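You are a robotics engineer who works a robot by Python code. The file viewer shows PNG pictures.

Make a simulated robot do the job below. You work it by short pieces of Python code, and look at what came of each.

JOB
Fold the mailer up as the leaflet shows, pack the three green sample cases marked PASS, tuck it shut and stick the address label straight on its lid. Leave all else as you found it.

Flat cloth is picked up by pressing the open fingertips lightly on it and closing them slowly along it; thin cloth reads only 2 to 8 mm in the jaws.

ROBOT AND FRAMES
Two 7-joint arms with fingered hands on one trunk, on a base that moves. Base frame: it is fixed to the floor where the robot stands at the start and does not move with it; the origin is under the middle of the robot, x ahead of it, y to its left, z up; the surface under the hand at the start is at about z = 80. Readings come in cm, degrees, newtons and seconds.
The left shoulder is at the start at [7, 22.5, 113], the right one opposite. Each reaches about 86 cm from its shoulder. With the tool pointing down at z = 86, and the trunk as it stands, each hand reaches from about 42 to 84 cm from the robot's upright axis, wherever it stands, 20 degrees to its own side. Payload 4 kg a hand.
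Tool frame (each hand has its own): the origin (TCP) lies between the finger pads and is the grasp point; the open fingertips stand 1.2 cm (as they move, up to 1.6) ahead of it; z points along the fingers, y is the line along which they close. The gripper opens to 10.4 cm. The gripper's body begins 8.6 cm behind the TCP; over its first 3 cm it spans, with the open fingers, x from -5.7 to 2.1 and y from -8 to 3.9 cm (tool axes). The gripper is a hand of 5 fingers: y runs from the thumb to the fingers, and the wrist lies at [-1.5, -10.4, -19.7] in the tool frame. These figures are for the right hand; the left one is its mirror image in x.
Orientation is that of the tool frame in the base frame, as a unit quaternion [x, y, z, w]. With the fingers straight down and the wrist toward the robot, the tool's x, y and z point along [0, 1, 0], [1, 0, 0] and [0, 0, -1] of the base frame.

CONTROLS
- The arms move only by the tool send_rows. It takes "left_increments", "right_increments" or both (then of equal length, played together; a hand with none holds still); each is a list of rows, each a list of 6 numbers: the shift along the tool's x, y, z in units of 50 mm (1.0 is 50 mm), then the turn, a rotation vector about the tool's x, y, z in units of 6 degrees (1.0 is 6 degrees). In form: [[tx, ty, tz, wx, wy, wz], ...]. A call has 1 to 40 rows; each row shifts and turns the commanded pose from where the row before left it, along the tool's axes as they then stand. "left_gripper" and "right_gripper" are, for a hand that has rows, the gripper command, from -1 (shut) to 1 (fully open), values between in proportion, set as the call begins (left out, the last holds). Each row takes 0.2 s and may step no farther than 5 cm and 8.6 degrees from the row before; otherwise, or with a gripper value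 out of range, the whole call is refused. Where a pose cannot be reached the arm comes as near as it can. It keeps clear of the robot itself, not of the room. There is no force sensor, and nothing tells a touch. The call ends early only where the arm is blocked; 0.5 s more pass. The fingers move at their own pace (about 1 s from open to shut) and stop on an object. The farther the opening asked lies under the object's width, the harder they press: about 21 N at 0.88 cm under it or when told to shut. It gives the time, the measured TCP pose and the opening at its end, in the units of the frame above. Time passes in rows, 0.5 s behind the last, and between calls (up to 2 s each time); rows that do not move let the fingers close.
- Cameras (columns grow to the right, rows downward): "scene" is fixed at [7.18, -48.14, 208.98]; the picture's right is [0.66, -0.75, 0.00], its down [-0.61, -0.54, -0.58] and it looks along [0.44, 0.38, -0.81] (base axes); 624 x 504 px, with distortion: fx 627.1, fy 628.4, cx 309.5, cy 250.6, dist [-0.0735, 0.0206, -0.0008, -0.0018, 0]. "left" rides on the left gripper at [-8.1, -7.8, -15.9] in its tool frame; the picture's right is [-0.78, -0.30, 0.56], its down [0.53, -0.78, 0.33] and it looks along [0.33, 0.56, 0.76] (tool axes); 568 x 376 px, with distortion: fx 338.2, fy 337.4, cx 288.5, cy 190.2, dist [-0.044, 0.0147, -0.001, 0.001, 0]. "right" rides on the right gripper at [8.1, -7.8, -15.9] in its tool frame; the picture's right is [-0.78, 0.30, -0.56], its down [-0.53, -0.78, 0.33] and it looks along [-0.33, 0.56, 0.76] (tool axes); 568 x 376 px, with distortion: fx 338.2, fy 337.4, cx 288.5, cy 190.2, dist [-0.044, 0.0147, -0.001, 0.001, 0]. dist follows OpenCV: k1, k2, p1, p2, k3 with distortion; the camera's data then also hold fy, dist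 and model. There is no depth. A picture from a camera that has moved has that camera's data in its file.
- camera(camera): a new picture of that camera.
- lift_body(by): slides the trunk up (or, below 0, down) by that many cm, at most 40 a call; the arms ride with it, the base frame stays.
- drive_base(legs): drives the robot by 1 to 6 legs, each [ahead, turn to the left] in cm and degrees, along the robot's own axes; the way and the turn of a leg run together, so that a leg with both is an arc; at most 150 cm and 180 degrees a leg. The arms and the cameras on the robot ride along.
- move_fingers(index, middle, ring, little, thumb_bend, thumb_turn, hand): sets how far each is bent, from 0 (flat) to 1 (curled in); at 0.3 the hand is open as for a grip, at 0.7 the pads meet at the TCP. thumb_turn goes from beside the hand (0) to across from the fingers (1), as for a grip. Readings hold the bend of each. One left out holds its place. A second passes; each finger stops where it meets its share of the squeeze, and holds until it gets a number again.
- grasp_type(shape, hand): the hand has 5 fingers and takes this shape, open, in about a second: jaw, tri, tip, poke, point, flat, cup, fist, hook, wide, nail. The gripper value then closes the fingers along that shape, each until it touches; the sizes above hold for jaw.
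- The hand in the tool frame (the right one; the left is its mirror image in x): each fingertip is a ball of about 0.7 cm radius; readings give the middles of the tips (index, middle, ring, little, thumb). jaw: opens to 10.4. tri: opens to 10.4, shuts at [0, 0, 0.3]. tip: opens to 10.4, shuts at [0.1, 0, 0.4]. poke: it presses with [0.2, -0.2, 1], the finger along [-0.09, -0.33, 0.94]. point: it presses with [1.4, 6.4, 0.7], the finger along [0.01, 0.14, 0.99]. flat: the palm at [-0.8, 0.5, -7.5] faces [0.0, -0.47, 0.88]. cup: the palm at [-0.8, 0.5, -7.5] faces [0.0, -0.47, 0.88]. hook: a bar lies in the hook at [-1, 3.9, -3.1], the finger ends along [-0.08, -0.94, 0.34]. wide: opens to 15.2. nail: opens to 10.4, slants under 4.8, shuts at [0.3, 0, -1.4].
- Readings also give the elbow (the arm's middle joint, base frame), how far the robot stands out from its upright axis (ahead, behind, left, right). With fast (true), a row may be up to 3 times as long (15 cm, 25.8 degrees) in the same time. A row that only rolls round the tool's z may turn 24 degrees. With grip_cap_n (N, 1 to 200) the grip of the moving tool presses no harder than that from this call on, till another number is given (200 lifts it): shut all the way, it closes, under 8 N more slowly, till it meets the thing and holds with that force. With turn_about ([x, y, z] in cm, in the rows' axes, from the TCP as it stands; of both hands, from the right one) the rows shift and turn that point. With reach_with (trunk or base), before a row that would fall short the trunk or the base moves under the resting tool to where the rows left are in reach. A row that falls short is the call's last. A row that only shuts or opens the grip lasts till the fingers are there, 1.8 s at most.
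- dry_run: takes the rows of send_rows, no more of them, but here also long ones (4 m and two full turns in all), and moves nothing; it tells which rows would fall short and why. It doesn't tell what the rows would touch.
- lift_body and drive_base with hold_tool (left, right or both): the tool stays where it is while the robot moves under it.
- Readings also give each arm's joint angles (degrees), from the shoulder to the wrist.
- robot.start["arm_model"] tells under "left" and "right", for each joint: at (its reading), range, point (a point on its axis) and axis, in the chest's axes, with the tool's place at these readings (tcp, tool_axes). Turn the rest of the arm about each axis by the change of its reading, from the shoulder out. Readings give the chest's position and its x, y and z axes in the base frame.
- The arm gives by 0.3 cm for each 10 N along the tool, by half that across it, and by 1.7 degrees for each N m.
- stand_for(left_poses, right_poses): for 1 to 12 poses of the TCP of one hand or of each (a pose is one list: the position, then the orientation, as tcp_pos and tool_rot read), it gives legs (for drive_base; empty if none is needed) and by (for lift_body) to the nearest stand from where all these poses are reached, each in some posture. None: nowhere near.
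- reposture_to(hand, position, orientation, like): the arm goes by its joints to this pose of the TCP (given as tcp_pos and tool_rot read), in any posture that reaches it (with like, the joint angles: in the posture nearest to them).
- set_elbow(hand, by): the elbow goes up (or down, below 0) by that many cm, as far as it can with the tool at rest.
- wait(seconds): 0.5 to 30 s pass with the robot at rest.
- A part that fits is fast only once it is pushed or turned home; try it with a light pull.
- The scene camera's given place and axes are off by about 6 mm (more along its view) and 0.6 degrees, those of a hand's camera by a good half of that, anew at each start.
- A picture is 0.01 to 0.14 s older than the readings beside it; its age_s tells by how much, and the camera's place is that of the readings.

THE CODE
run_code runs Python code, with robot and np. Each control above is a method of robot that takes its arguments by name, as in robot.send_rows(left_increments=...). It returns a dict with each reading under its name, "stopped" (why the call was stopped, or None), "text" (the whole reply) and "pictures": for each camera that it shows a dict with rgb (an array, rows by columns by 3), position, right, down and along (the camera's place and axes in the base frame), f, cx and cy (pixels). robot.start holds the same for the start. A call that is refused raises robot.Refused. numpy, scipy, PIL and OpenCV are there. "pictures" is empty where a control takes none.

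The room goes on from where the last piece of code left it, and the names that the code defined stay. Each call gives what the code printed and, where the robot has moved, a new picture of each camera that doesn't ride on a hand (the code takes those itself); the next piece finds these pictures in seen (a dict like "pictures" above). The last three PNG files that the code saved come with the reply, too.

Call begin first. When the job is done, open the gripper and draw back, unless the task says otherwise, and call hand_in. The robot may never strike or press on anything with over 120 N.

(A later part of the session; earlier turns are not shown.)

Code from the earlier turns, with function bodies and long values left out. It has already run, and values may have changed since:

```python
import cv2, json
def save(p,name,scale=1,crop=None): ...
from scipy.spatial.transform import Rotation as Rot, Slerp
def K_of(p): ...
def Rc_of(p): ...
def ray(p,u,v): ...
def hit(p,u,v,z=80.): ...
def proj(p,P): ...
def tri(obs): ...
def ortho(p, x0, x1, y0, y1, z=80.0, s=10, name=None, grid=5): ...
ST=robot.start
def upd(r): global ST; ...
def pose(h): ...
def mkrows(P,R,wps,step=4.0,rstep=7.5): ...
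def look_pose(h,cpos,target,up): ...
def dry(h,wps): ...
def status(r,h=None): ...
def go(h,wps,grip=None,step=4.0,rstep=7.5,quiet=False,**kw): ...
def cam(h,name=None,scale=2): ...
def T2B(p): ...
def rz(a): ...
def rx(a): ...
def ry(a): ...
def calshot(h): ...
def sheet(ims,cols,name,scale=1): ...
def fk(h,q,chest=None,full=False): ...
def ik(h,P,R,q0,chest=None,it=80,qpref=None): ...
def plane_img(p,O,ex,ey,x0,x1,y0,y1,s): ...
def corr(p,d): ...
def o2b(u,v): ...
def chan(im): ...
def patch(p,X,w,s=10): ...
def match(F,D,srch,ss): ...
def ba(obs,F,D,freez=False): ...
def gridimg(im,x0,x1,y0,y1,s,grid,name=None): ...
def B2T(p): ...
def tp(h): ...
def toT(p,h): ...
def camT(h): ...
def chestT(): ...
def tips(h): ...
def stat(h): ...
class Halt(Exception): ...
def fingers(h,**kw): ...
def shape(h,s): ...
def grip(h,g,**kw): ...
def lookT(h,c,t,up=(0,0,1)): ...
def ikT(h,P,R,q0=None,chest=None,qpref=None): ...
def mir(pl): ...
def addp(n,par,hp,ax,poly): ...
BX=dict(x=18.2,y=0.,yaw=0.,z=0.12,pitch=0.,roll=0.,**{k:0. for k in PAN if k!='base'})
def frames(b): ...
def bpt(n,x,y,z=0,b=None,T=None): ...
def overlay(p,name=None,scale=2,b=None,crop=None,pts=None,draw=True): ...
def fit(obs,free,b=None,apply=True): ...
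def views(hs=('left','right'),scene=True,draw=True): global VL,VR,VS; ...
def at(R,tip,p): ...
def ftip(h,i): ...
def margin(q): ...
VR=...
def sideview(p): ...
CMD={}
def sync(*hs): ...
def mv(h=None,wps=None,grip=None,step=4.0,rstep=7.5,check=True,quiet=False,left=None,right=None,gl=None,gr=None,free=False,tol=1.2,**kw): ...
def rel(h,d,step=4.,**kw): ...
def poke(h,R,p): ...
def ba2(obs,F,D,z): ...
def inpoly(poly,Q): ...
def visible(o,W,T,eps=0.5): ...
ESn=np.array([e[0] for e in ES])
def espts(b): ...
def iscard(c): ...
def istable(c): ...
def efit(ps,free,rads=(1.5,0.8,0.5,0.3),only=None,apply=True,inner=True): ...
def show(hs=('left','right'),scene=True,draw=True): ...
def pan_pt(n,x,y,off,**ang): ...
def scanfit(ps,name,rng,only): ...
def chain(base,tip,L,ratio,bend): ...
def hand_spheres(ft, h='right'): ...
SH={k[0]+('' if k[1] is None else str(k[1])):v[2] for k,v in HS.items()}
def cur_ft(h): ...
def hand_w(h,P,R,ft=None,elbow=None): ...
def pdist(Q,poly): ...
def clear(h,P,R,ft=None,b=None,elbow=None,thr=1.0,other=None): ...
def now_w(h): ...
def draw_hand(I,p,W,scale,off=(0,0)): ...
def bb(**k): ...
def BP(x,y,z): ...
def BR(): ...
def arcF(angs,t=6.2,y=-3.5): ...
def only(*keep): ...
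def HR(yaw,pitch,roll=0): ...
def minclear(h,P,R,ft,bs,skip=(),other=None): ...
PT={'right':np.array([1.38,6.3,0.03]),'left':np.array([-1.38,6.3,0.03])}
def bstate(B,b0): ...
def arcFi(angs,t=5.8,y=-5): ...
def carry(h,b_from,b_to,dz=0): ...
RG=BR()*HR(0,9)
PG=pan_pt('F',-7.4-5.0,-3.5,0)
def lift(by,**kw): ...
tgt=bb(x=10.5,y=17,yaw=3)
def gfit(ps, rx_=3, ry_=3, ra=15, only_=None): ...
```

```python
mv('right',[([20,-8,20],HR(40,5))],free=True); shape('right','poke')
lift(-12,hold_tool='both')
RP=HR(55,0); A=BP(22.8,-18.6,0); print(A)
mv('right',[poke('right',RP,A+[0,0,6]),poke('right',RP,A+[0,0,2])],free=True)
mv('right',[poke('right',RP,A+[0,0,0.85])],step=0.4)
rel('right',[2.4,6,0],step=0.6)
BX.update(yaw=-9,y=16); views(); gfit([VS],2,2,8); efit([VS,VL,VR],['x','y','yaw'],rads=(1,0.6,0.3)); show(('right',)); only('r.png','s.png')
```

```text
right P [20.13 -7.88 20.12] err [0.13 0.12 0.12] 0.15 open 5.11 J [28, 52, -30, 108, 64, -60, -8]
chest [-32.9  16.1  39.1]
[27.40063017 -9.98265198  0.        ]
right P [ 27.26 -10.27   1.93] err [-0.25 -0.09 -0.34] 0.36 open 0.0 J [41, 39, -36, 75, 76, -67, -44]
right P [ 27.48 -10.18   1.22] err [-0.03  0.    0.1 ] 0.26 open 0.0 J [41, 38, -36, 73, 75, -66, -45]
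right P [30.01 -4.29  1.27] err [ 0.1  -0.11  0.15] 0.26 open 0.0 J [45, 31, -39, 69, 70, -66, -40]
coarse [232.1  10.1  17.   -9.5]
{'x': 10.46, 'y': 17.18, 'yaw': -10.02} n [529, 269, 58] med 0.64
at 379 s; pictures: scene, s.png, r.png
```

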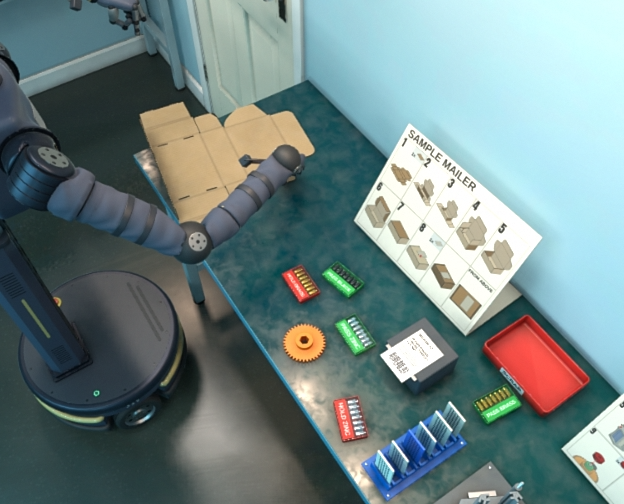

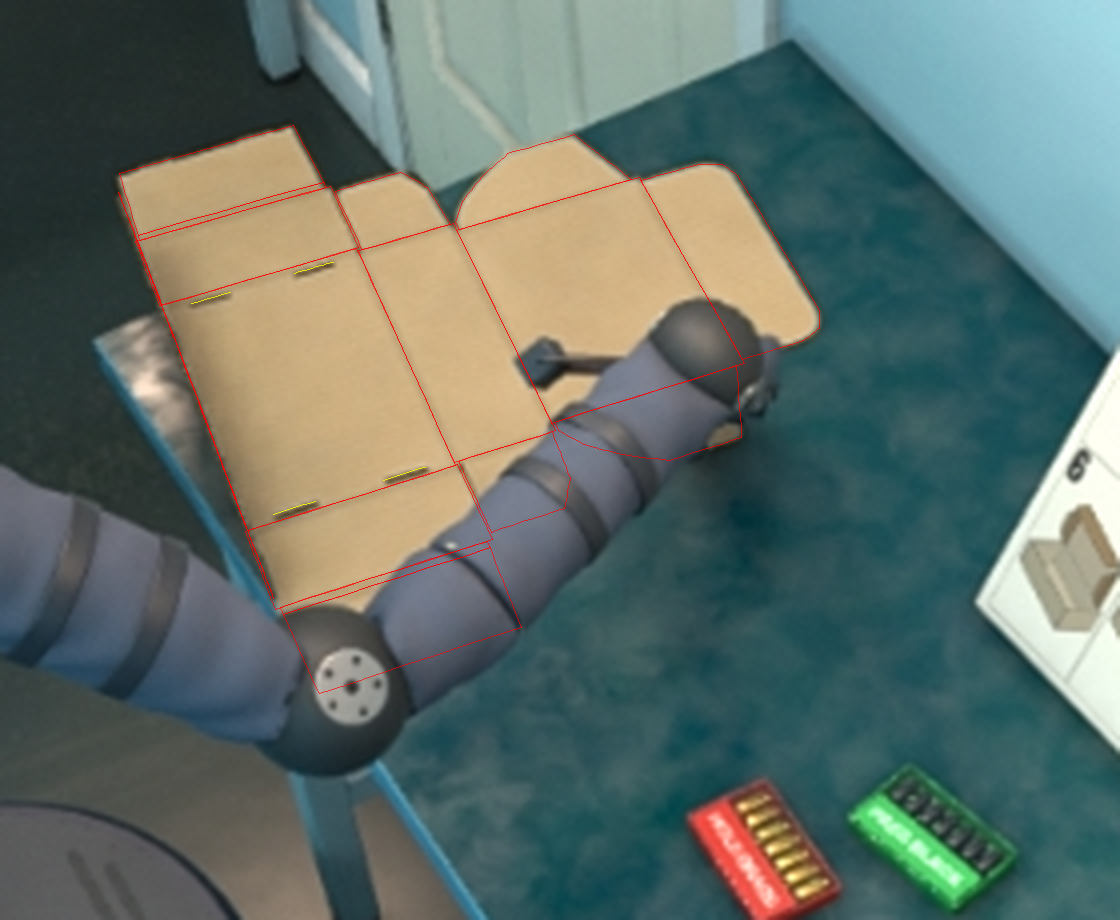

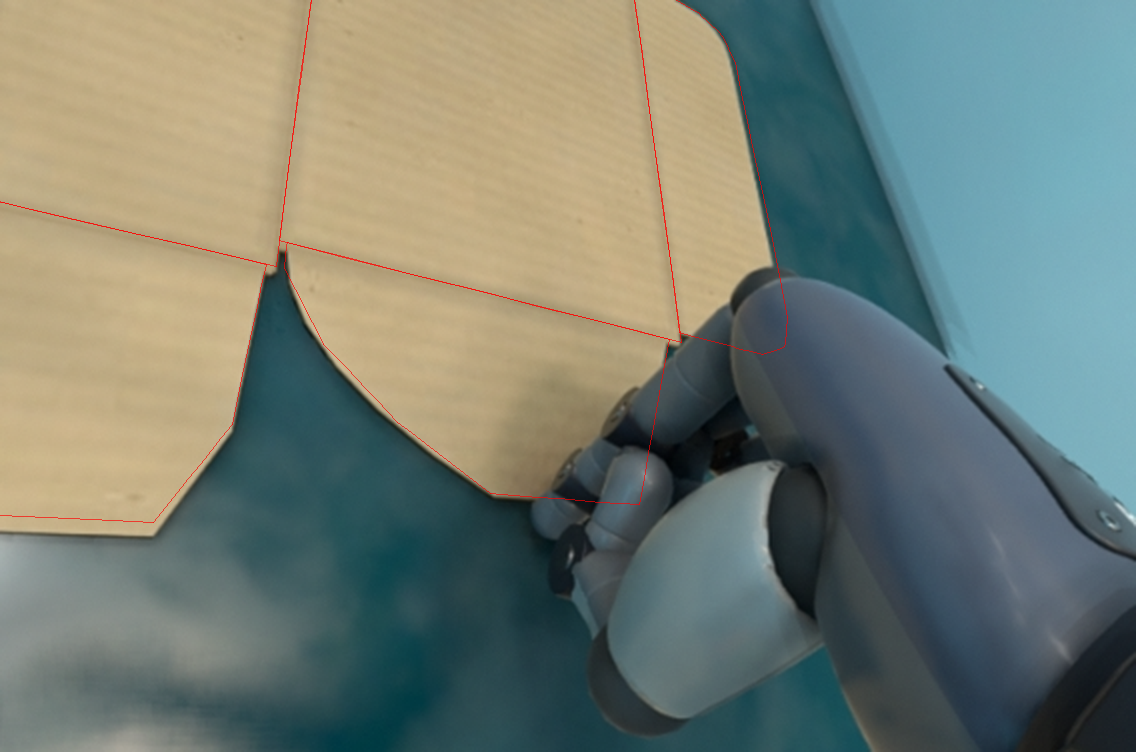

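```python
RLh=BR()*HR(-75,15); A=BP(-3.5,3,0)
w=[poke('left',RLh,A+[0,0,14]),poke('left',RLh,A+[0,0,2])]
print([clear('left',*x,other=now_w('right')) for x in w])
mv('left',w,free=True); mv('left',[poke('left',RLh,A+[0,0,0.72])],step=0.4)
P,R=CMD['right']
mv('right',[(rz(a).apply(P-A)+A,R) for a in np.linspace(1,10,10)])
BX.update(yaw=0,x=10.9,y=17.9); views(); gfit([VS],1.5,1.5,4); efit([VS,VL,VR],['x','y','yaw'],rads=(1,0.6,0.3)); show(('right',)); only('s.png')
```

```text
[{}, {}]
left P [ 7.35 21.09  2.25] err [-0.37  0.16  0.02] 0.27 open 0.0 J [30, 43, -52, 111, 82, -52, -43]
left P [ 7.73 20.91  1.32] err [ 0.01 -0.01  0.37] 0.14 open 0.0 J [29, 43, -53, 110, 82, -51, -45]
right P [33.95 -0.19  1.27] err [ 0.06 -0.28  0.15] 0.34 open 0.0 J [52, 22, -41, 56, 68, -64, -43]
coarse [201.5  11.8  17.6  -1. ]
{'x': 11.34, 'y': 18.03, 'yaw': -1.06} n [331, 89, 28] med 0.4
at 386 s; pictures: scene, s.png
```

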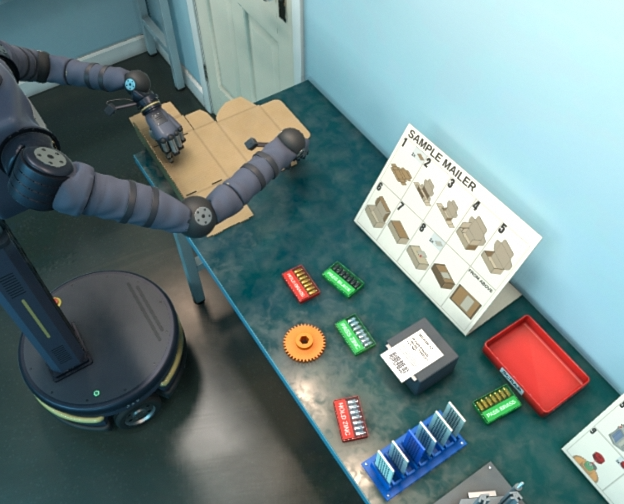

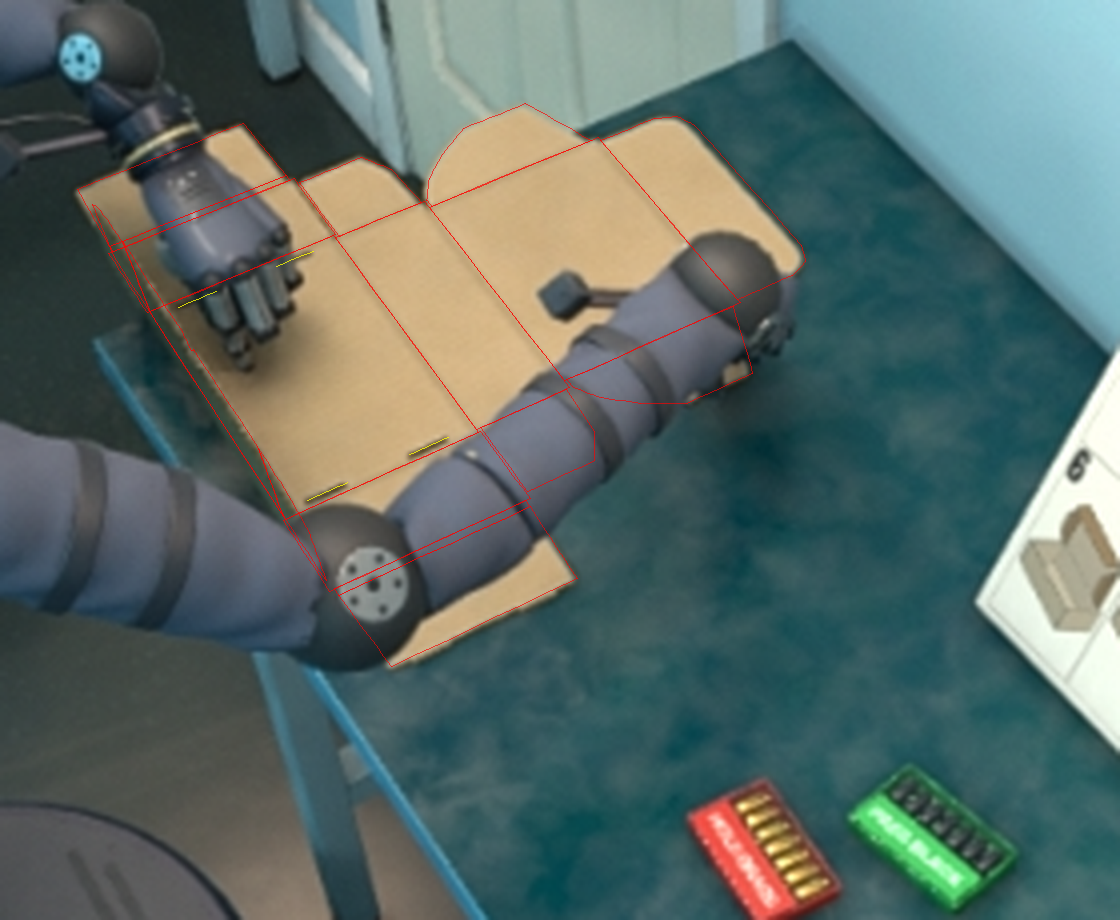

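```python
rel('right',[0,-0.8,0.4],quiet=True); rel('right',[0,0,10],free=True,quiet=True); rel('left',[0,0,12],free=True,quiet=True)
RLp=HR(-62,50)
mv(left=[([20,40,16],HR(-62,30))],right=[([14,0,16],HR(70,15))],free=True)
shape('left','point'); fingers('left',thumb_bend=1,thumb_turn=1); upd(robot.wait(seconds=1)); print(ST['left_fingertips'])
views(); efit([VS,VL,VR],['x','y','yaw'],rads=(1,0.6,0.3)); efit([VS,VL,VR],['F'],rads=(1,0.6,0.3)); show()
RRh=BR()*HR(80,18,-17); hold=poke('right',RRh,BP(-0.8,-1,0.45))
print(clear('right',*hold,b=bb(B=107,lid=13,fL=20),thr=2),ikT('right',*hold))
def touch(h,R,tipv,n,x,y,b,sgn=-1,ft=None):
    # pose whose hand just touches panel n from its outer side near (x,y)
    off=2.6
    for it in range(6):
        P=at(R,tipv,bpt(n,x,y,sgn*off,b=b)); c=[v for k,v in clear(h,P,R,ft,b,thr=5).items() if k.endswith('/'+n)]
        off-=min(c)*0.9
    return at(R,tipv,bpt(n,x,y,sgn*off,b=b)),off
TIPp=ftip('left',0); q=None
for B in (0,10,30,60,90,107):
    b=bstate(B,BX); P,off=touch('left',RLp,TIPp,'fL',19.8,14.0,b); q,e1,e2=ikT('left',P,RLp,q); print(B,round(off,2),round(margin(q)),round(e1,1),clear('left',P,RLp,None,b,thr=1.5))
```

```text
left P [19.95 40.   15.94] err [-0.05 -0.   -0.06] 0.43 open 0.0 J [25, 60, -24, 100, 116, -51, -57]
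right P [14.11 -0.02 15.88] err [ 0.11 -0.02 -0.12] 0.1 open 0.0 J [30, 49, -24, 115, 88, -69, -32]
[[-1.35, 6.29, 0.06], [1.06, -0.76, -5.73], [2.54, -0.99, -6.19], [3.71, -1.04, -6.67], [-1.22, 3.61, -3.51]]
{'x': 11.26, 'y': 17.93, 'yaw': -0.98} n [468, 402, 339] med 0.51
{'F': 86.25} n [463, 403, 332] med 0.5
{'idxT/base': -0.49, 'idxT/table': -0.29, 'idx/base': 0.91, 'palm/lid': 0.99, 'idx/table': 1.11, 'lit/lid': 1.18, 'wrist/fR': 1.2, 'thb/base': 1.49, 'thbT/base': 1.54, 'thb/F': 1.56, 'thb/table': 1.69, 'thbT/table': 1.74} (array([ 20.03967039,  31.40800778, -48.76730019, 112.28172613,
        52.85183262, -45.23133084, -40.32010641]), np.float64(2.0283990383534842e-14), np.float64(2.622680606404865e-14))
0 1.89 14 0.8 {'idx/fL': 0.0, 'idxT/fL': 0.3, 'idxT/table': 0.99}
10 1.92 23 0.0 {'idx/fL': 0.0, 'idxT/fL': 0.34, 'cam/iL': 1.28, 'idxT/table': 1.5}
30 1.8 38 0.0 {'idx/fL': 0.0, 'idxT/fL': 0.37}
60 1.78 42 0.0 {'idx/fL': 0.0, 'idxT/fL': 0.52, 'thbT/fL': 1.42}
90 1.12 44 0.0 {'idx/fL': -0.0, 'idxT/fL': 0.25, 'thbT/fL': 0.71}
107 0.8 44 0.0 {'idxT/fL': -0.0, 'idx/fL': 0.17, 'thbT/fL': 0.51}
at 395 s; pictures: scene, s.png, l.png, r.png
```

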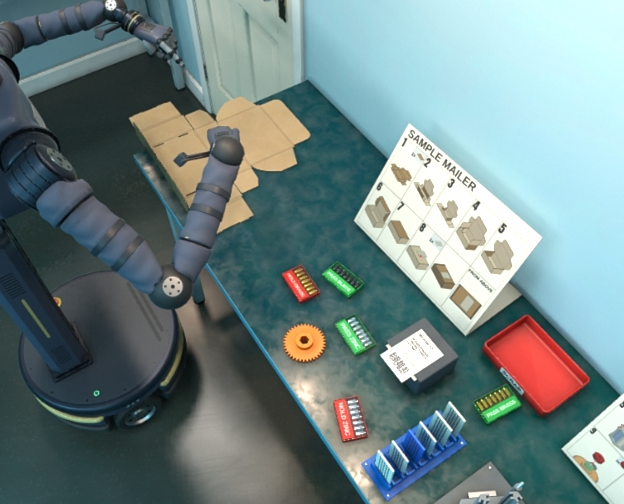

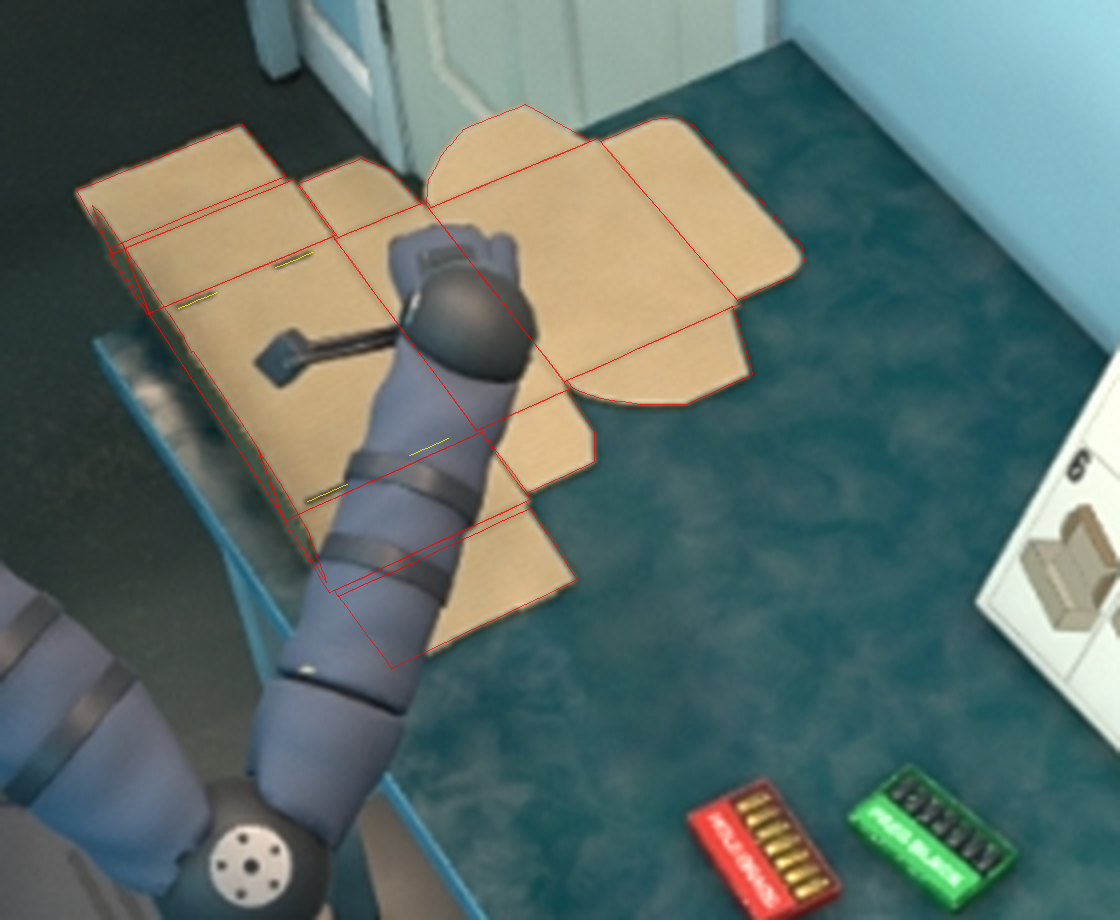

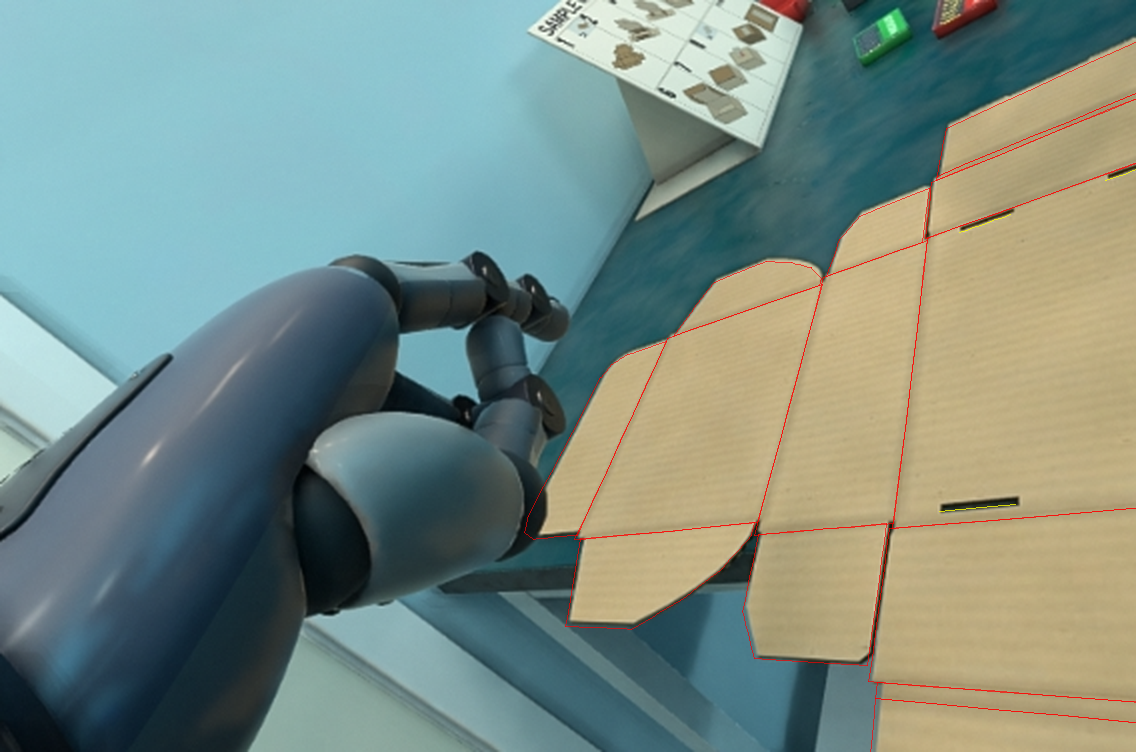

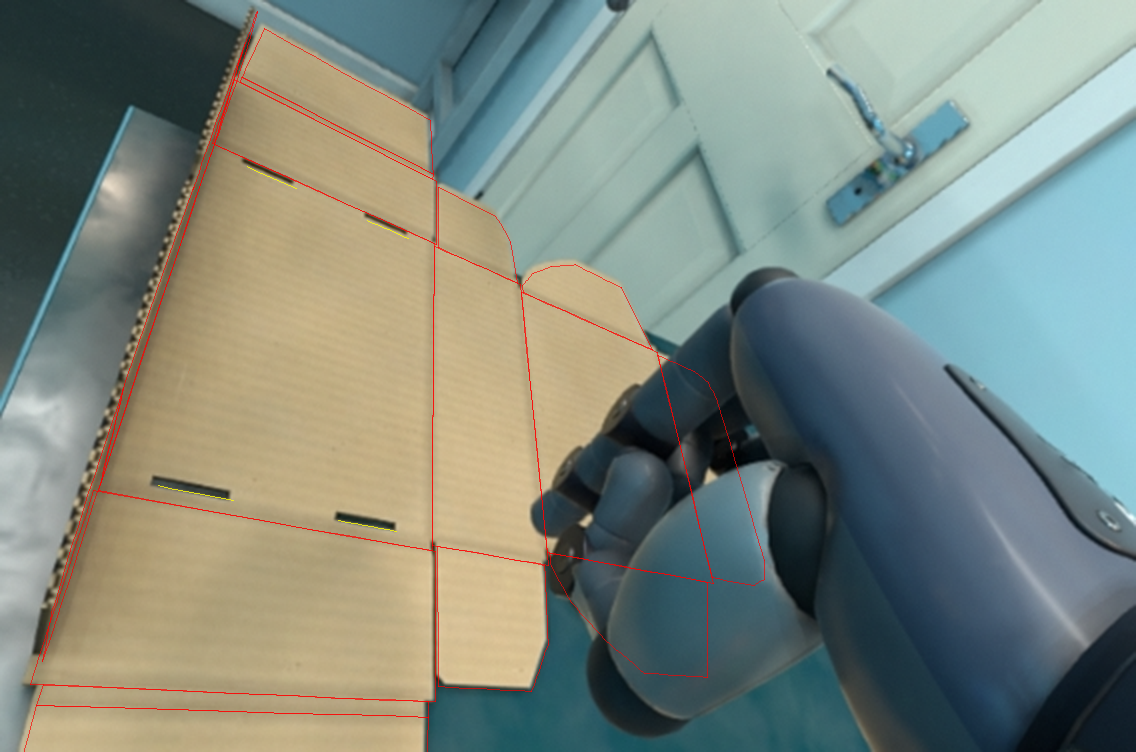

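```python
fingers('left',thumb_bend=0.2,thumb_turn=0); upd(robot.wait(seconds=2.5)); print(ST['left_fingertips'])
lift(-5,hold_tool='both')
mv('right',[(hold[0]+[0,0,9],hold[1]),(hold[0]+[0,0,1.8],hold[1])],free=True); mv('right',[hold],step=0.4)
TIPp=ftip('left',0); q=None
def lidpath(Bs): return [(touch('left',RLp,TIPp,'fL',19.8,14.0,bstate(B,BX))[0],RLp) for B in Bs]
P0=lidpath([0])[0][0]-[0,0,0.4]; back=-RLp.apply([0,0.14,0.99])*np.array([1,1,0]); back/=np.linalg.norm(back)
w=[(P0+back*4.5+[0,0,12],RLp),(P0+back*4.5,RLp,2),(P0,RLp,1)]
for P,R,*_ in w+lidpath([10,20,40,70,107]):
    q,e1,e2=ikT('left',P,R,q); print(round(margin(q)),round(e1,1),end=' | ')
print([clear('left',x[0],x[1],thr=2) for x in w])
mv('left',w[:2],free=True); mv('left',w[2:])
mv('left',lidpath([2,4,7,10,13,16,20,25,30,35,40])); print(tp('right')[0]-CMD['right'][0])
BX.update(bstate(40,BX)); views(); efit([VS,VL,VR],['x','y','yaw','B','lid','fL'],rads=(2,1,0.6,0.3)); show()
```

```text
[[-1.35, 6.29, 0.06], [1.06, -0.76, -5.73], [2.54, -0.99, -6.19], [3.71, -1.04, -6.67], [-10.29, -4.42, -6.58]]
chest [-32.9  16.   34.4]
right P [10.45 16.72  2.31] err [-0.09 -0.02 -0.21] 0.21 open 0.0 J [25, 32, -46, 120, 52, -54, -32]
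right P [10.56 16.84  1.24] err [0.03 0.1  0.52] 0.66 open 0.0 J [24, 32, -47, 119, 52, -52, -33]
38 0.0 | 32 0.0 | 32 0.0 | 37 0.0 | 39 0.0 | 42 0.0 | 44 0.0 | 39 0.0 | [{}, {}, {'idx/fL': 0.35, 'idxT/fL': 0.7, 'idxT/table': 0.99, 'cam/iL': 1.95}]
left P [28.55 39.45 -7.14] err [ 0.09 -0.35 -0.17] 0.22 open 15.22 J [34, 26, -17, 35, 126, -74, -112]
left P [30.69 35.98 -7.01] err [ 0.12  0.15 -0.04] 0.26 open 15.32 J [37, 22, -18, 32, 124, -72, -112]
left P [27.72 36.41  3.54] err [0.11 0.17 0.06] 0.28 open 15.16 J [26, 35, -19, 70, 126, -58, -90]
[0.11433418 0.15520313 0.60551214]
{'x': 11.18, 'y': 17.08, 'yaw': -0.74, 'B': 33.25, 'lid': 19.35, 'fL': 87.85} n [391, 56, 61] med 0.78
at 411 s; pictures: scene, s.png, l.png, r.png
```

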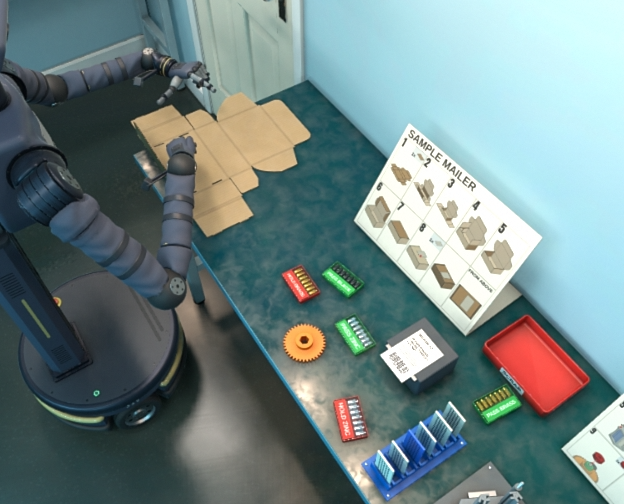

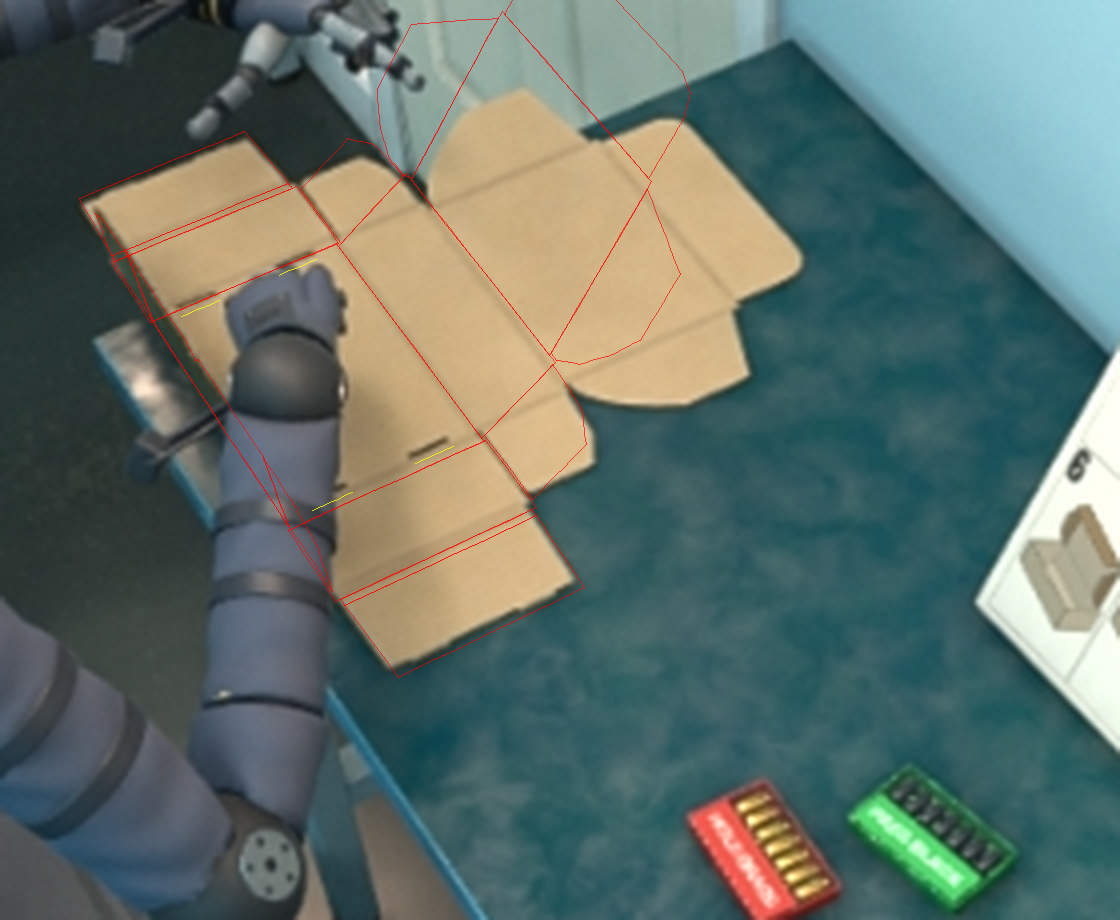

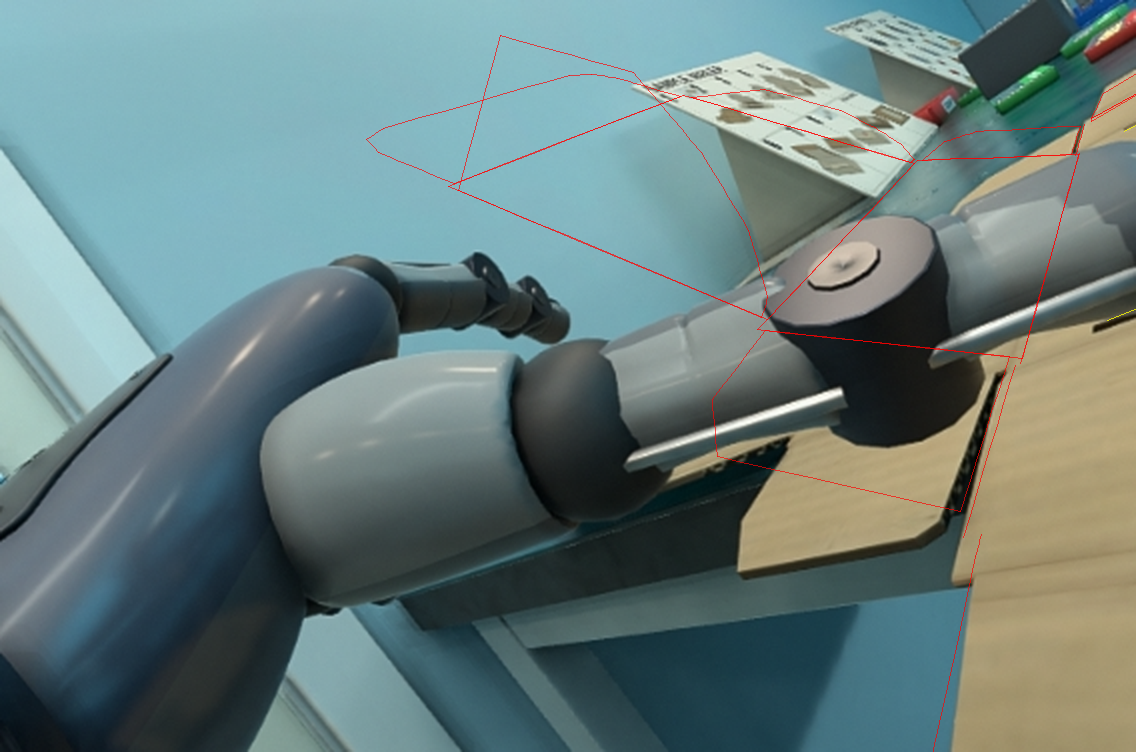

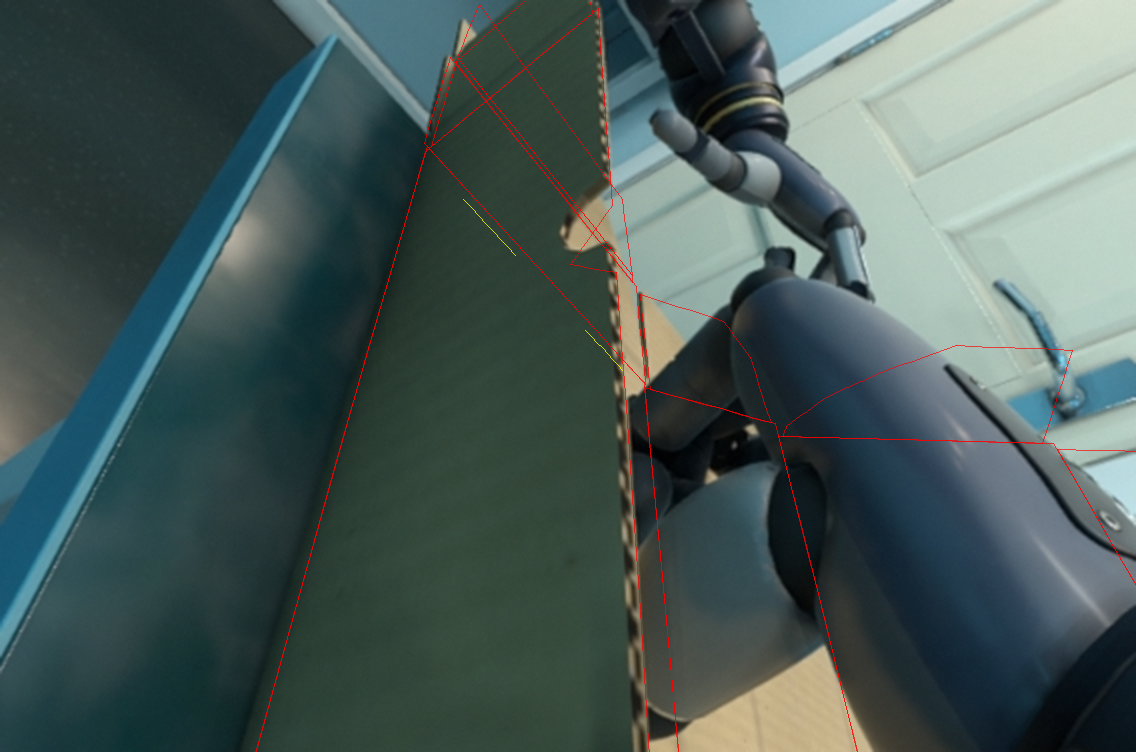

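```python
BX.update(x=11.26,y=17.93,yaw=-1,B=0,lid=0,fL=12)
efit([VS],['x','y','yaw','fL'],rads=(1,0.6,0.3))
FP2=np.array(SH['point']); FP2[4]=[1.22,3.6,-3.5]
def RB_(B,yaw=-92,pitch=50): return BR()*ry(90-B)*HR(yaw,pitch)
def lidpose(B,x,y,off=0.8,yaw=-92,pitch=50):
    R=RB_(B,yaw,pitch); return (at(R,PT['left'],pan_pt('B',x,y,-off,B=B)),R)
for cz in (34,28):
  ch=(np.array([-32.9,16,cz]),np.eye(3))
  for yaw,pitch in ((-92,50),(-92,60)):
    q=np.array([40,20,-18,35,126,-72,-60.]); print(cz,yaw,pitch)
    for B,x,y in ((0,18,13.2),(12,17.5,13),(16,16.5,8.5),(40,16.5,8.5),(70,16.5,8.5),(90,16.5,8.5),(110,16.5,8.5)):
        P,R=lidpose(B,x,y,yaw=yaw,pitch=pitch); q,e1,e2=ik('left',P,R,q,ch); print('  ',B,q.round(),round(margin(q)),round(e1,1),clear('left',P,R,FP2,bb(B=B,fL=10),thr=0.7) if cz==34 else '')
```

```text
{'x': 11.43, 'y': 17.64, 'yaw': -1.4, 'fL': 10.34} n [563] med 0.38
34 -92 50
   0 [  54.   16.  -17.    5.  108. -105.  -32.] 3 4.6 {'idxT/table': -0.2, 'idxT/fL': 0.46}
   12 [  55.   16.  -12.    5.  102. -106.  -43.] 3 3.8 {'idxT/fL': 0.42}
   16 [  55.   12.   -8.    5.   98. -104.  -47.] 3 2.3 {'idxT/lid': 0.0, 'idx/lid': 0.11, 'idx/fL': 0.16, 'mid/table': 0.18, 'thb/eBL': 0.23, 'thbT/eBL': 0.34, 'idxT/fL': 0.36}
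   40 [  59.   12.   -6.    3.   93. -105.  -69.] 1 0.8 {'idxT/lid': -0.0, 'idx/lid': 0.11, 'idx/fL': 0.16, 'thb/eBL': 0.23, 'thbT/eBL': 0.34, 'idxT/fL': 0.36}
   70 [ 169.  -22.  -19.    3.   80. -100. -171.] 1 90.4 {'idxT/lid': -0.0, 'idx/lid': 0.11, 'idx/fL': 0.16, 'thb/eBL': 0.23, 'thbT/eBL': 0.34, 'idxT/fL': 0.36}
   90 [ 169.  -22.  -13.    3.   88. -114. -171.] 1 86.7 {'idxT/lid': -0.0, 'idx/lid': 0.11, 'idx/fL': 0.16, 'thb/eBL': 0.23, 'thbT/eBL': 0.34, 'idxT/fL': 0.36}
   110 [ 169.  -22.  -20.    3.   83. -113. -171.] 1 84.2 {'idxT/lid': 0.0, 'idx/lid': 0.11, 'idx/fL': 0.16, 'thb/eBL': 0.23, 'thbT/eBL': 0.34, 'idxT/fL': 0.36}
34 -92 60
   0 [ 44.  16.  -4.  18. 104. -98. -26.] 16 2.2 {'idxT/table': -0.2, 'idxT/fL': 0.46}
   12 [  45.   15.    3.   18.   97. -101.  -37.] 14 1.8 {'idxT/fL': 0.42}
   16 [  51.   11.   11.    7.   86. -100.  -47.] 5 0.1 {'mid/table': -0.1, 'idxT/lid': 0.0, 'thb/eBL': 0.05, 'idx/lid': 0.11, 'idx/fL': 0.14, 'thbT/eBL': 0.24, 'idxT/fL': 0.29, 'rng/table': 0.52, 'thbT/table': 0.55, 'thb/table': 0.61, 'thbT/fL': 0.69}
   40 [  46.   12.   -3.   21.  104. -100.  -61.] 15 0.0 {'idxT/lid': 0.0, 'thb/eBL': 0.05, 'idx/lid': 0.11, 'idx/fL': 0.14, 'thbT/eBL': 0.24, 'idxT/fL': 0.29, 'rng/table': 0.68, 'thbT/fL': 0.69}
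   70 [ 39.  16. -10.  40. 115. -98. -80.] 17 0.0 {'idxT/lid': -0.0, 'thb/eBL': 0.05, 'idx/lid': 0.11, 'idx/fL': 0.14, 'thbT/eBL': 0.24, 'idxT/fL': 0.29, 'thbT/fL': 0.69}
   90 [ 35.  19. -12.  51. 118. -97. -95.] 18 0.0 {'idxT/lid': -0.0, 'thb/eBL': 0.05, 'idx/lid': 0.11, 'idx/fL': 0.14, 'thbT/eBL': 0.24, 'idxT/fL': 0.29, 'thbT/fL': 0.69}
   110 [  30.   21.  -12.   60.  120.  -97. -111.] 18 0.0 {'idxT/lid': -0.0, 'thb/eBL': 0.05, 'idx/lid': 0.11, 'idx/fL': 0.14, 'thbT/eBL': 0.24, 'idxT/fL': 0.29, 'thbT/fL': 0.69}
28 -92 50
   0 [  51.   18.  -11.   18.  106. -106.  -21.] 9 2.7 
   12 [  53.   17.   -6.   18.  100. -107.  -31.] 8 1.9 
   16 [  58.   12.   -7.    7.   98. -106.  -41.] 5 0.1 
   40 [  49.   18.  -18.   34.  113. -100.  -49.] 15 0.0 
   70 [ 42.  23. -18.  56. 117. -94. -66.] 21 0.0 
   90 [ 37.  26. -16.  68. 118. -90. -80.] 25 0.0 
   110 [ 30.  28. -12.  79. 117. -88. -95.] 27 0.0 
28 -92 60
   0 [ 46.  17.  -5.  24. 106. -99. -19.] 16 0.0 
   12 [ 45.  18.  -6.  28. 109. -99. -27.] 16 0.0 
   16 [ 38.  16.  -8.  42. 111. -92. -25.] 23 0.0 
   40 [ 39.  16.  -8.  45. 114. -94. -45.] 21 0.0 
   70 [ 37.  19.  -9.  55. 118. -94. -68.] 21 0.0 
   90 [ 34.  21. -10.  63. 120. -94. -84.] 21 0.0 
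   110 [  31.   23.  -10.   70.  121.  -94. -101.] 21 0.0
at 411 s; pictures: none, as the robot has not moved
```

```python
rel('right',[0,0,2],quiet=True)
mv('left',[(CMD['left'][0]+[-2,6,4],CMD['left'][1])],free=True)
shape('left','point'); fingers('left',thumb_bend=1,thumb_turn=1); upd(robot.wait(seconds=2)); print(ST['left_fingertips'])
def drive(legs,**kw):
    r=upd(robot.drive_base(legs=legs,**kw))
    if r['stopped']: print(r['stopped'])
    sync(); c=chestT(); print('chest',c[0].round(1),np.degrees(np.arctan2(c[1][1,0],c[1][0,0])).round(1)); return r
drive([[0,-20]],hold_tool='both'); lift(-2,hold_tool='both')
views(); efit([VS,VL,VR],['x','y','yaw','fL'],rads=(1,0.6,0.3)); show(('left',)); only('l.png')
q=None
for B,x,y in ((0,18,13.5),(12,17.5,13),(18,16.5,8.5),(40,16.5,8.5),(70,16.5,8.5),(90,16.5,8.5),(110,16.5,8.5)):
    P,R=lidpose(B,x,y,yaw=-93,pitch=54); q,e1,e2=ikT('left',P,R,q); print('  ',B,q.round(),round(margin(q)),round(e1,1),clear('left',P,R,None,bb(B=B,fL=10),thr=0.7))
stat('right')
```

```text
left P [25.56 42.35  7.62] err [-0.05  0.11  0.14] 0.25 open 15.16 J [23, 43, -14, 74, 131, -62, -86]
[[-1.41, 6.18, -0.07], [1.06, -0.76, -5.73], [2.53, -0.89, -6.22], [3.71, -1.04, -6.67], [-1.28, 3.59, -3.43]]
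chest [-33.   15.9  34.1] -20.3
chest [-32.9  16.   32.1]
{'x': 11.44, 'y': 17.57, 'yaw': -1.29, 'fL': 19.83} n [539, 349, 92] med 0.5
   0 [  31.   34.    7.   23.  112. -108.  -26.] 7 0.0 {'idxT/table': 0.22, 'idxT/fL': 0.51}
   12 [  27.   35.    7.   32.  117. -106.  -32.] 9 0.0 {'idxT/fL': 0.43}
   18 [ 21.  32.   8.  47. 118. -98. -31.] 17 0.0 {'idxT/lid': -0.02, 'mid/table': 0.03, 'idx/lid': 0.11, 'idx/fL': 0.15, 'thb/eBL': 0.17, 'thbT/eBL': 0.28, 'idxT/fL': 0.31, 'rng/table': 0.52}
   40 [ 19.  33.   8.  55. 120. -97. -47.] 18 0.0 {'idxT/lid': -0.02, 'idx/lid': 0.11, 'idx/fL': 0.15, 'thb/eBL': 0.17, 'thbT/eBL': 0.28, 'idxT/fL': 0.31}
   70 [ 13.  35.  11.  68. 122. -95. -69.] 20 0.0 {'idxT/lid': -0.02, 'idx/lid': 0.11, 'idx/fL': 0.15, 'thb/eBL': 0.17, 'thbT/eBL': 0.28, 'idxT/fL': 0.31}
   90 [  8.  35.  14.  77. 123. -93. -85.] 22 0.0 {'idxT/lid': -0.02, 'idx/lid': 0.11, 'idx/fL': 0.15, 'thb/eBL': 0.17, 'thbT/eBL': 0.28, 'idxT/fL': 0.31}
   110 [   2.   35.   18.   86.  123.  -92. -101.] 23 0.0 {'idxT/lid': -0.02, 'idx/lid': 0.11, 'idx/fL': 0.15, 'thb/eBL': 0.17, 'thbT/eBL': 0.28, 'idxT/fL': 0.31}
right P [10.49 16.75  2.81] open 0.0 bend [0.71, 0.93, 0.95, 0.96, 1.0, 1.0] J [39, 11, -58, 105, 60, -59, -40]
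at 422 s; pictures: scene, l.png
```

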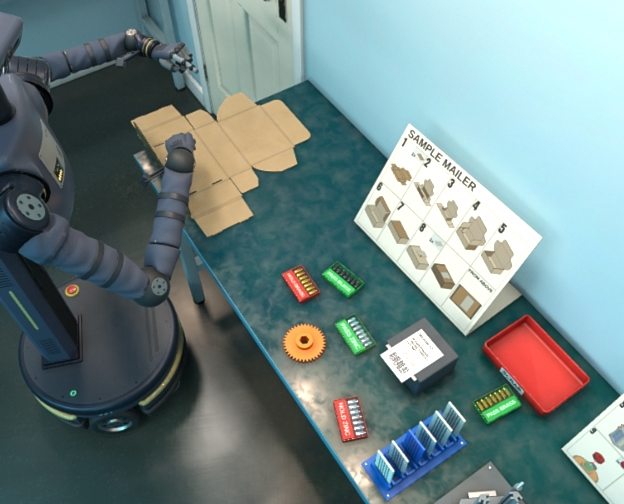

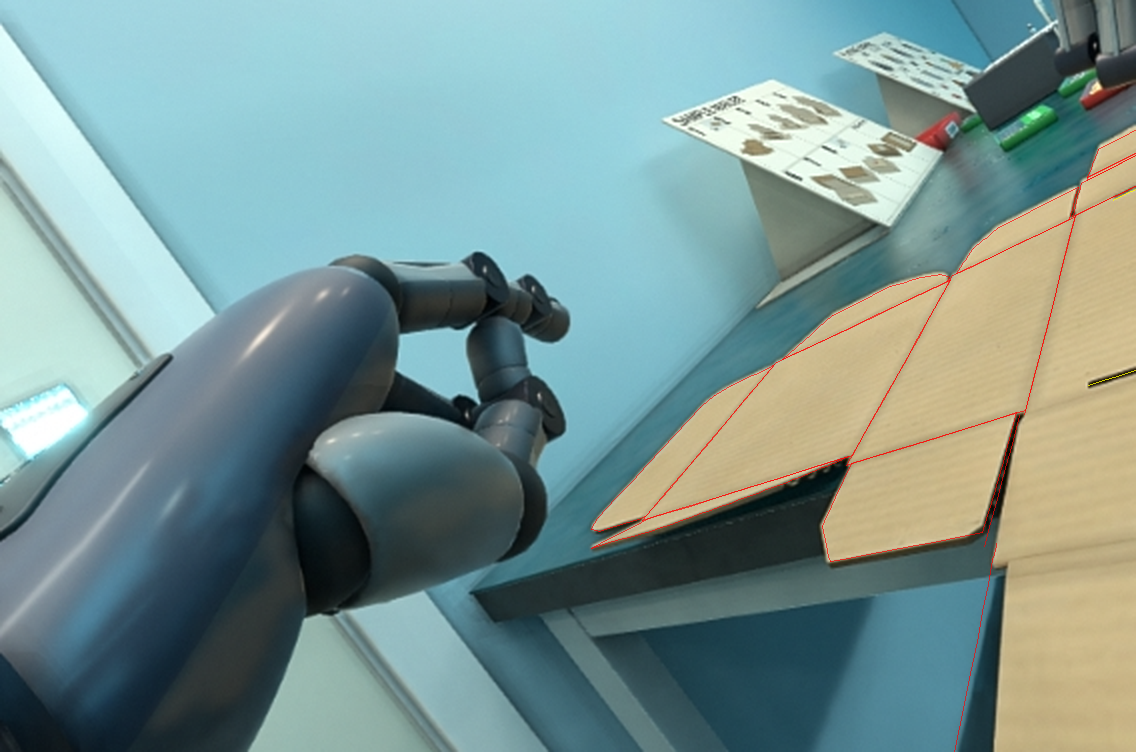

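```python
hold=poke('right',RRh,BP(-0.8,-1,0.5)); mv('right',[hold],step=0.4)
def lp(B,x,y,off=0.8): return lidpose(B,x,y,off,yaw=-93,pitch=55)
w=[lp(6,18,22),lp(6,18,16)]
P,R=CMD['left']
for s in np.linspace(0,1,5):
    Rr=Slerp([0,1],Rot.concatenate([R,w[0][1]]))(s); print(clear('left',P+(w[0][0]-P)*s,Rr,thr=2))
mv('left',w[:1],free=True); mv('left',w[1:],step=1)
w=[lp(8,18,14),lp(11,18,12.8),lp(15,17.5,11.7),lp(18,17.3,10.5),lp(21,17,9.3),lp(24,17,8.3)]
print([clear('left',*x,b=bb(B=b_),thr=0.3) for x,b_ in zip(w,(8,11,15,18,21,24))])
mv('left',w,step=0.6); print(tp('right')[0]-CMD['right'][0],ftip('left',0))
BX.update(B=20,lid=5); views(); efit([VS,VL,VR],['x','y','yaw','B','lid','fL'],rads=(2,1,0.6,0.3)); show(); only('s.png','l.png')
```

```text
right P [10.77 16.4   1.31] err [0.07 0.01 0.54] 0.56 open 0.0 J [38, 12, -59, 103, 61, -57, -44]
{}
{}
{}
{}
{}
left hand would fall short: row 11, 12 (row 11: joint 4, 6 at its end (1 is at the shoulder); short by 0.7 cm and 6.0 degrees; the last pose is in reach with the trunk moved by -5.0 cm; with reach_with the robot looks for a place from which the rows are in reach)
left fingertips at the last pose, as now bent (base frame): [[100.6, 75.6, 80.4], [101.1, 84.3, 77.3], [101.5, 84.7, 75.8], [101.9, 85.0, 74.6], [101.7, 79.7, 80.0]]
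Traceback (most recent call last):
  File "code59", line 8, in <module>
    mv('left',w[:1],free=True); mv('left',w[1:],step=1)
    ~~^^^^^^^^^^^^^^^^^^^^^^^^
  File "code27", line 23, in mv
    raise Halt('dry run')
Halt: dry run
at 424 s; pictures: scene
```

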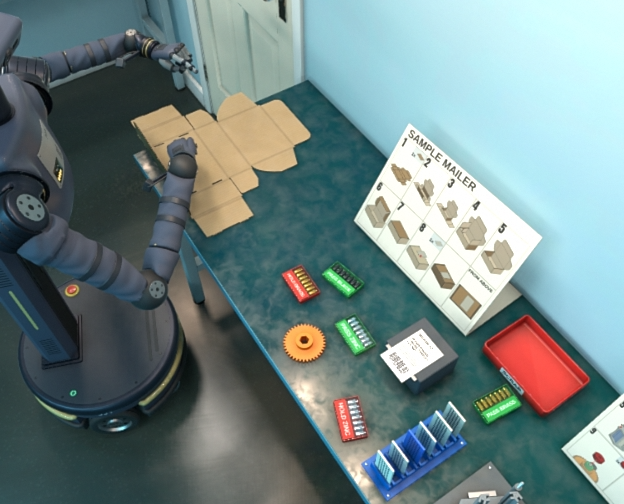

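```python
def lp(B,x,y,off=0.8,pitch=55): return lidpose(B,x,y,off,yaw=-93,pitch=pitch)
w0=lp(6,18,17.3,pitch=62); w=[(w0[0]+[-1,0.5,5],w0[1]),w0]
P,R=CMD['left']
for s in np.linspace(0,1,5):
    Rr=Slerp([0,1],Rot.concatenate([R,w[0][1]]))(s); print(clear('left',P+(w[0][0]-P)*s,Rr,thr=2))
print(clear('left',*w0,thr=2))
mv('left',w,free=True)
w=[lp(6.5,18,15.5,pitch=60),lp(8,18,14,pitch=58),lp(11,18,12.8,pitch=57),lp(15,17.5,11.7),lp(18,17.3,10.5),lp(21,17,9.3),lp(24,17,8.3)]
print([clear('left',*x,b=bb(B=b_),thr=0.3) for x,b_ in zip(w,(3,8,11,15,18,21,24))])
mv('left',w,step=0.6); print(tp('right')[0]-CMD['right'][0],ftip('left',0))
BX.update(B=20,lid=5); views(); efit([VS,VL,VR],['x','y','yaw','B','lid','fL'],rads=(2,1,0.6,0.3)); show(); only('s.png','l.png')
```

```text
{}
{}
{}
{}
{}
{'idxT/fL': 1.94}
left P [24.68 37.28 -1.75] err [ 0.12 -0.21 -0.06] 0.29 open 2.84 J [21, 42, -6, 34, 137, -98, -30]
[{}, {}, {}, {}, {'idxT/lid': -0.01, 'idxT/fL': -0.01}, {'idxT/lid': -0.02, 'idxT/fL': 0.1, 'idx/lid': 0.13, 'idx/fL': 0.13}, {'mid/table': -0.2, 'idxT/lid': -0.02, 'idx/lid': 0.11, 'thb/eBL': 0.19, 'idx/fL': 0.19, 'rng/table': 0.27}]
left P [24.32 29.53 -0.37] err [ 0.17  0.39 -0.12] 0.89 open 3.11 J [21, 38, -8, 48, 134, -91, -40]
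[ 0.1651987  -0.01272042  0.54551214] [-1.18  6.39 -0.14]
{'x': 11.09, 'y': 16.49, 'yaw': -6.91, 'B': 26.51, 'lid': -5.13, 'fL': 18.32} n [560, 278, 71] med 0.84
at 432 s; pictures: scene, s.png, l.png
```

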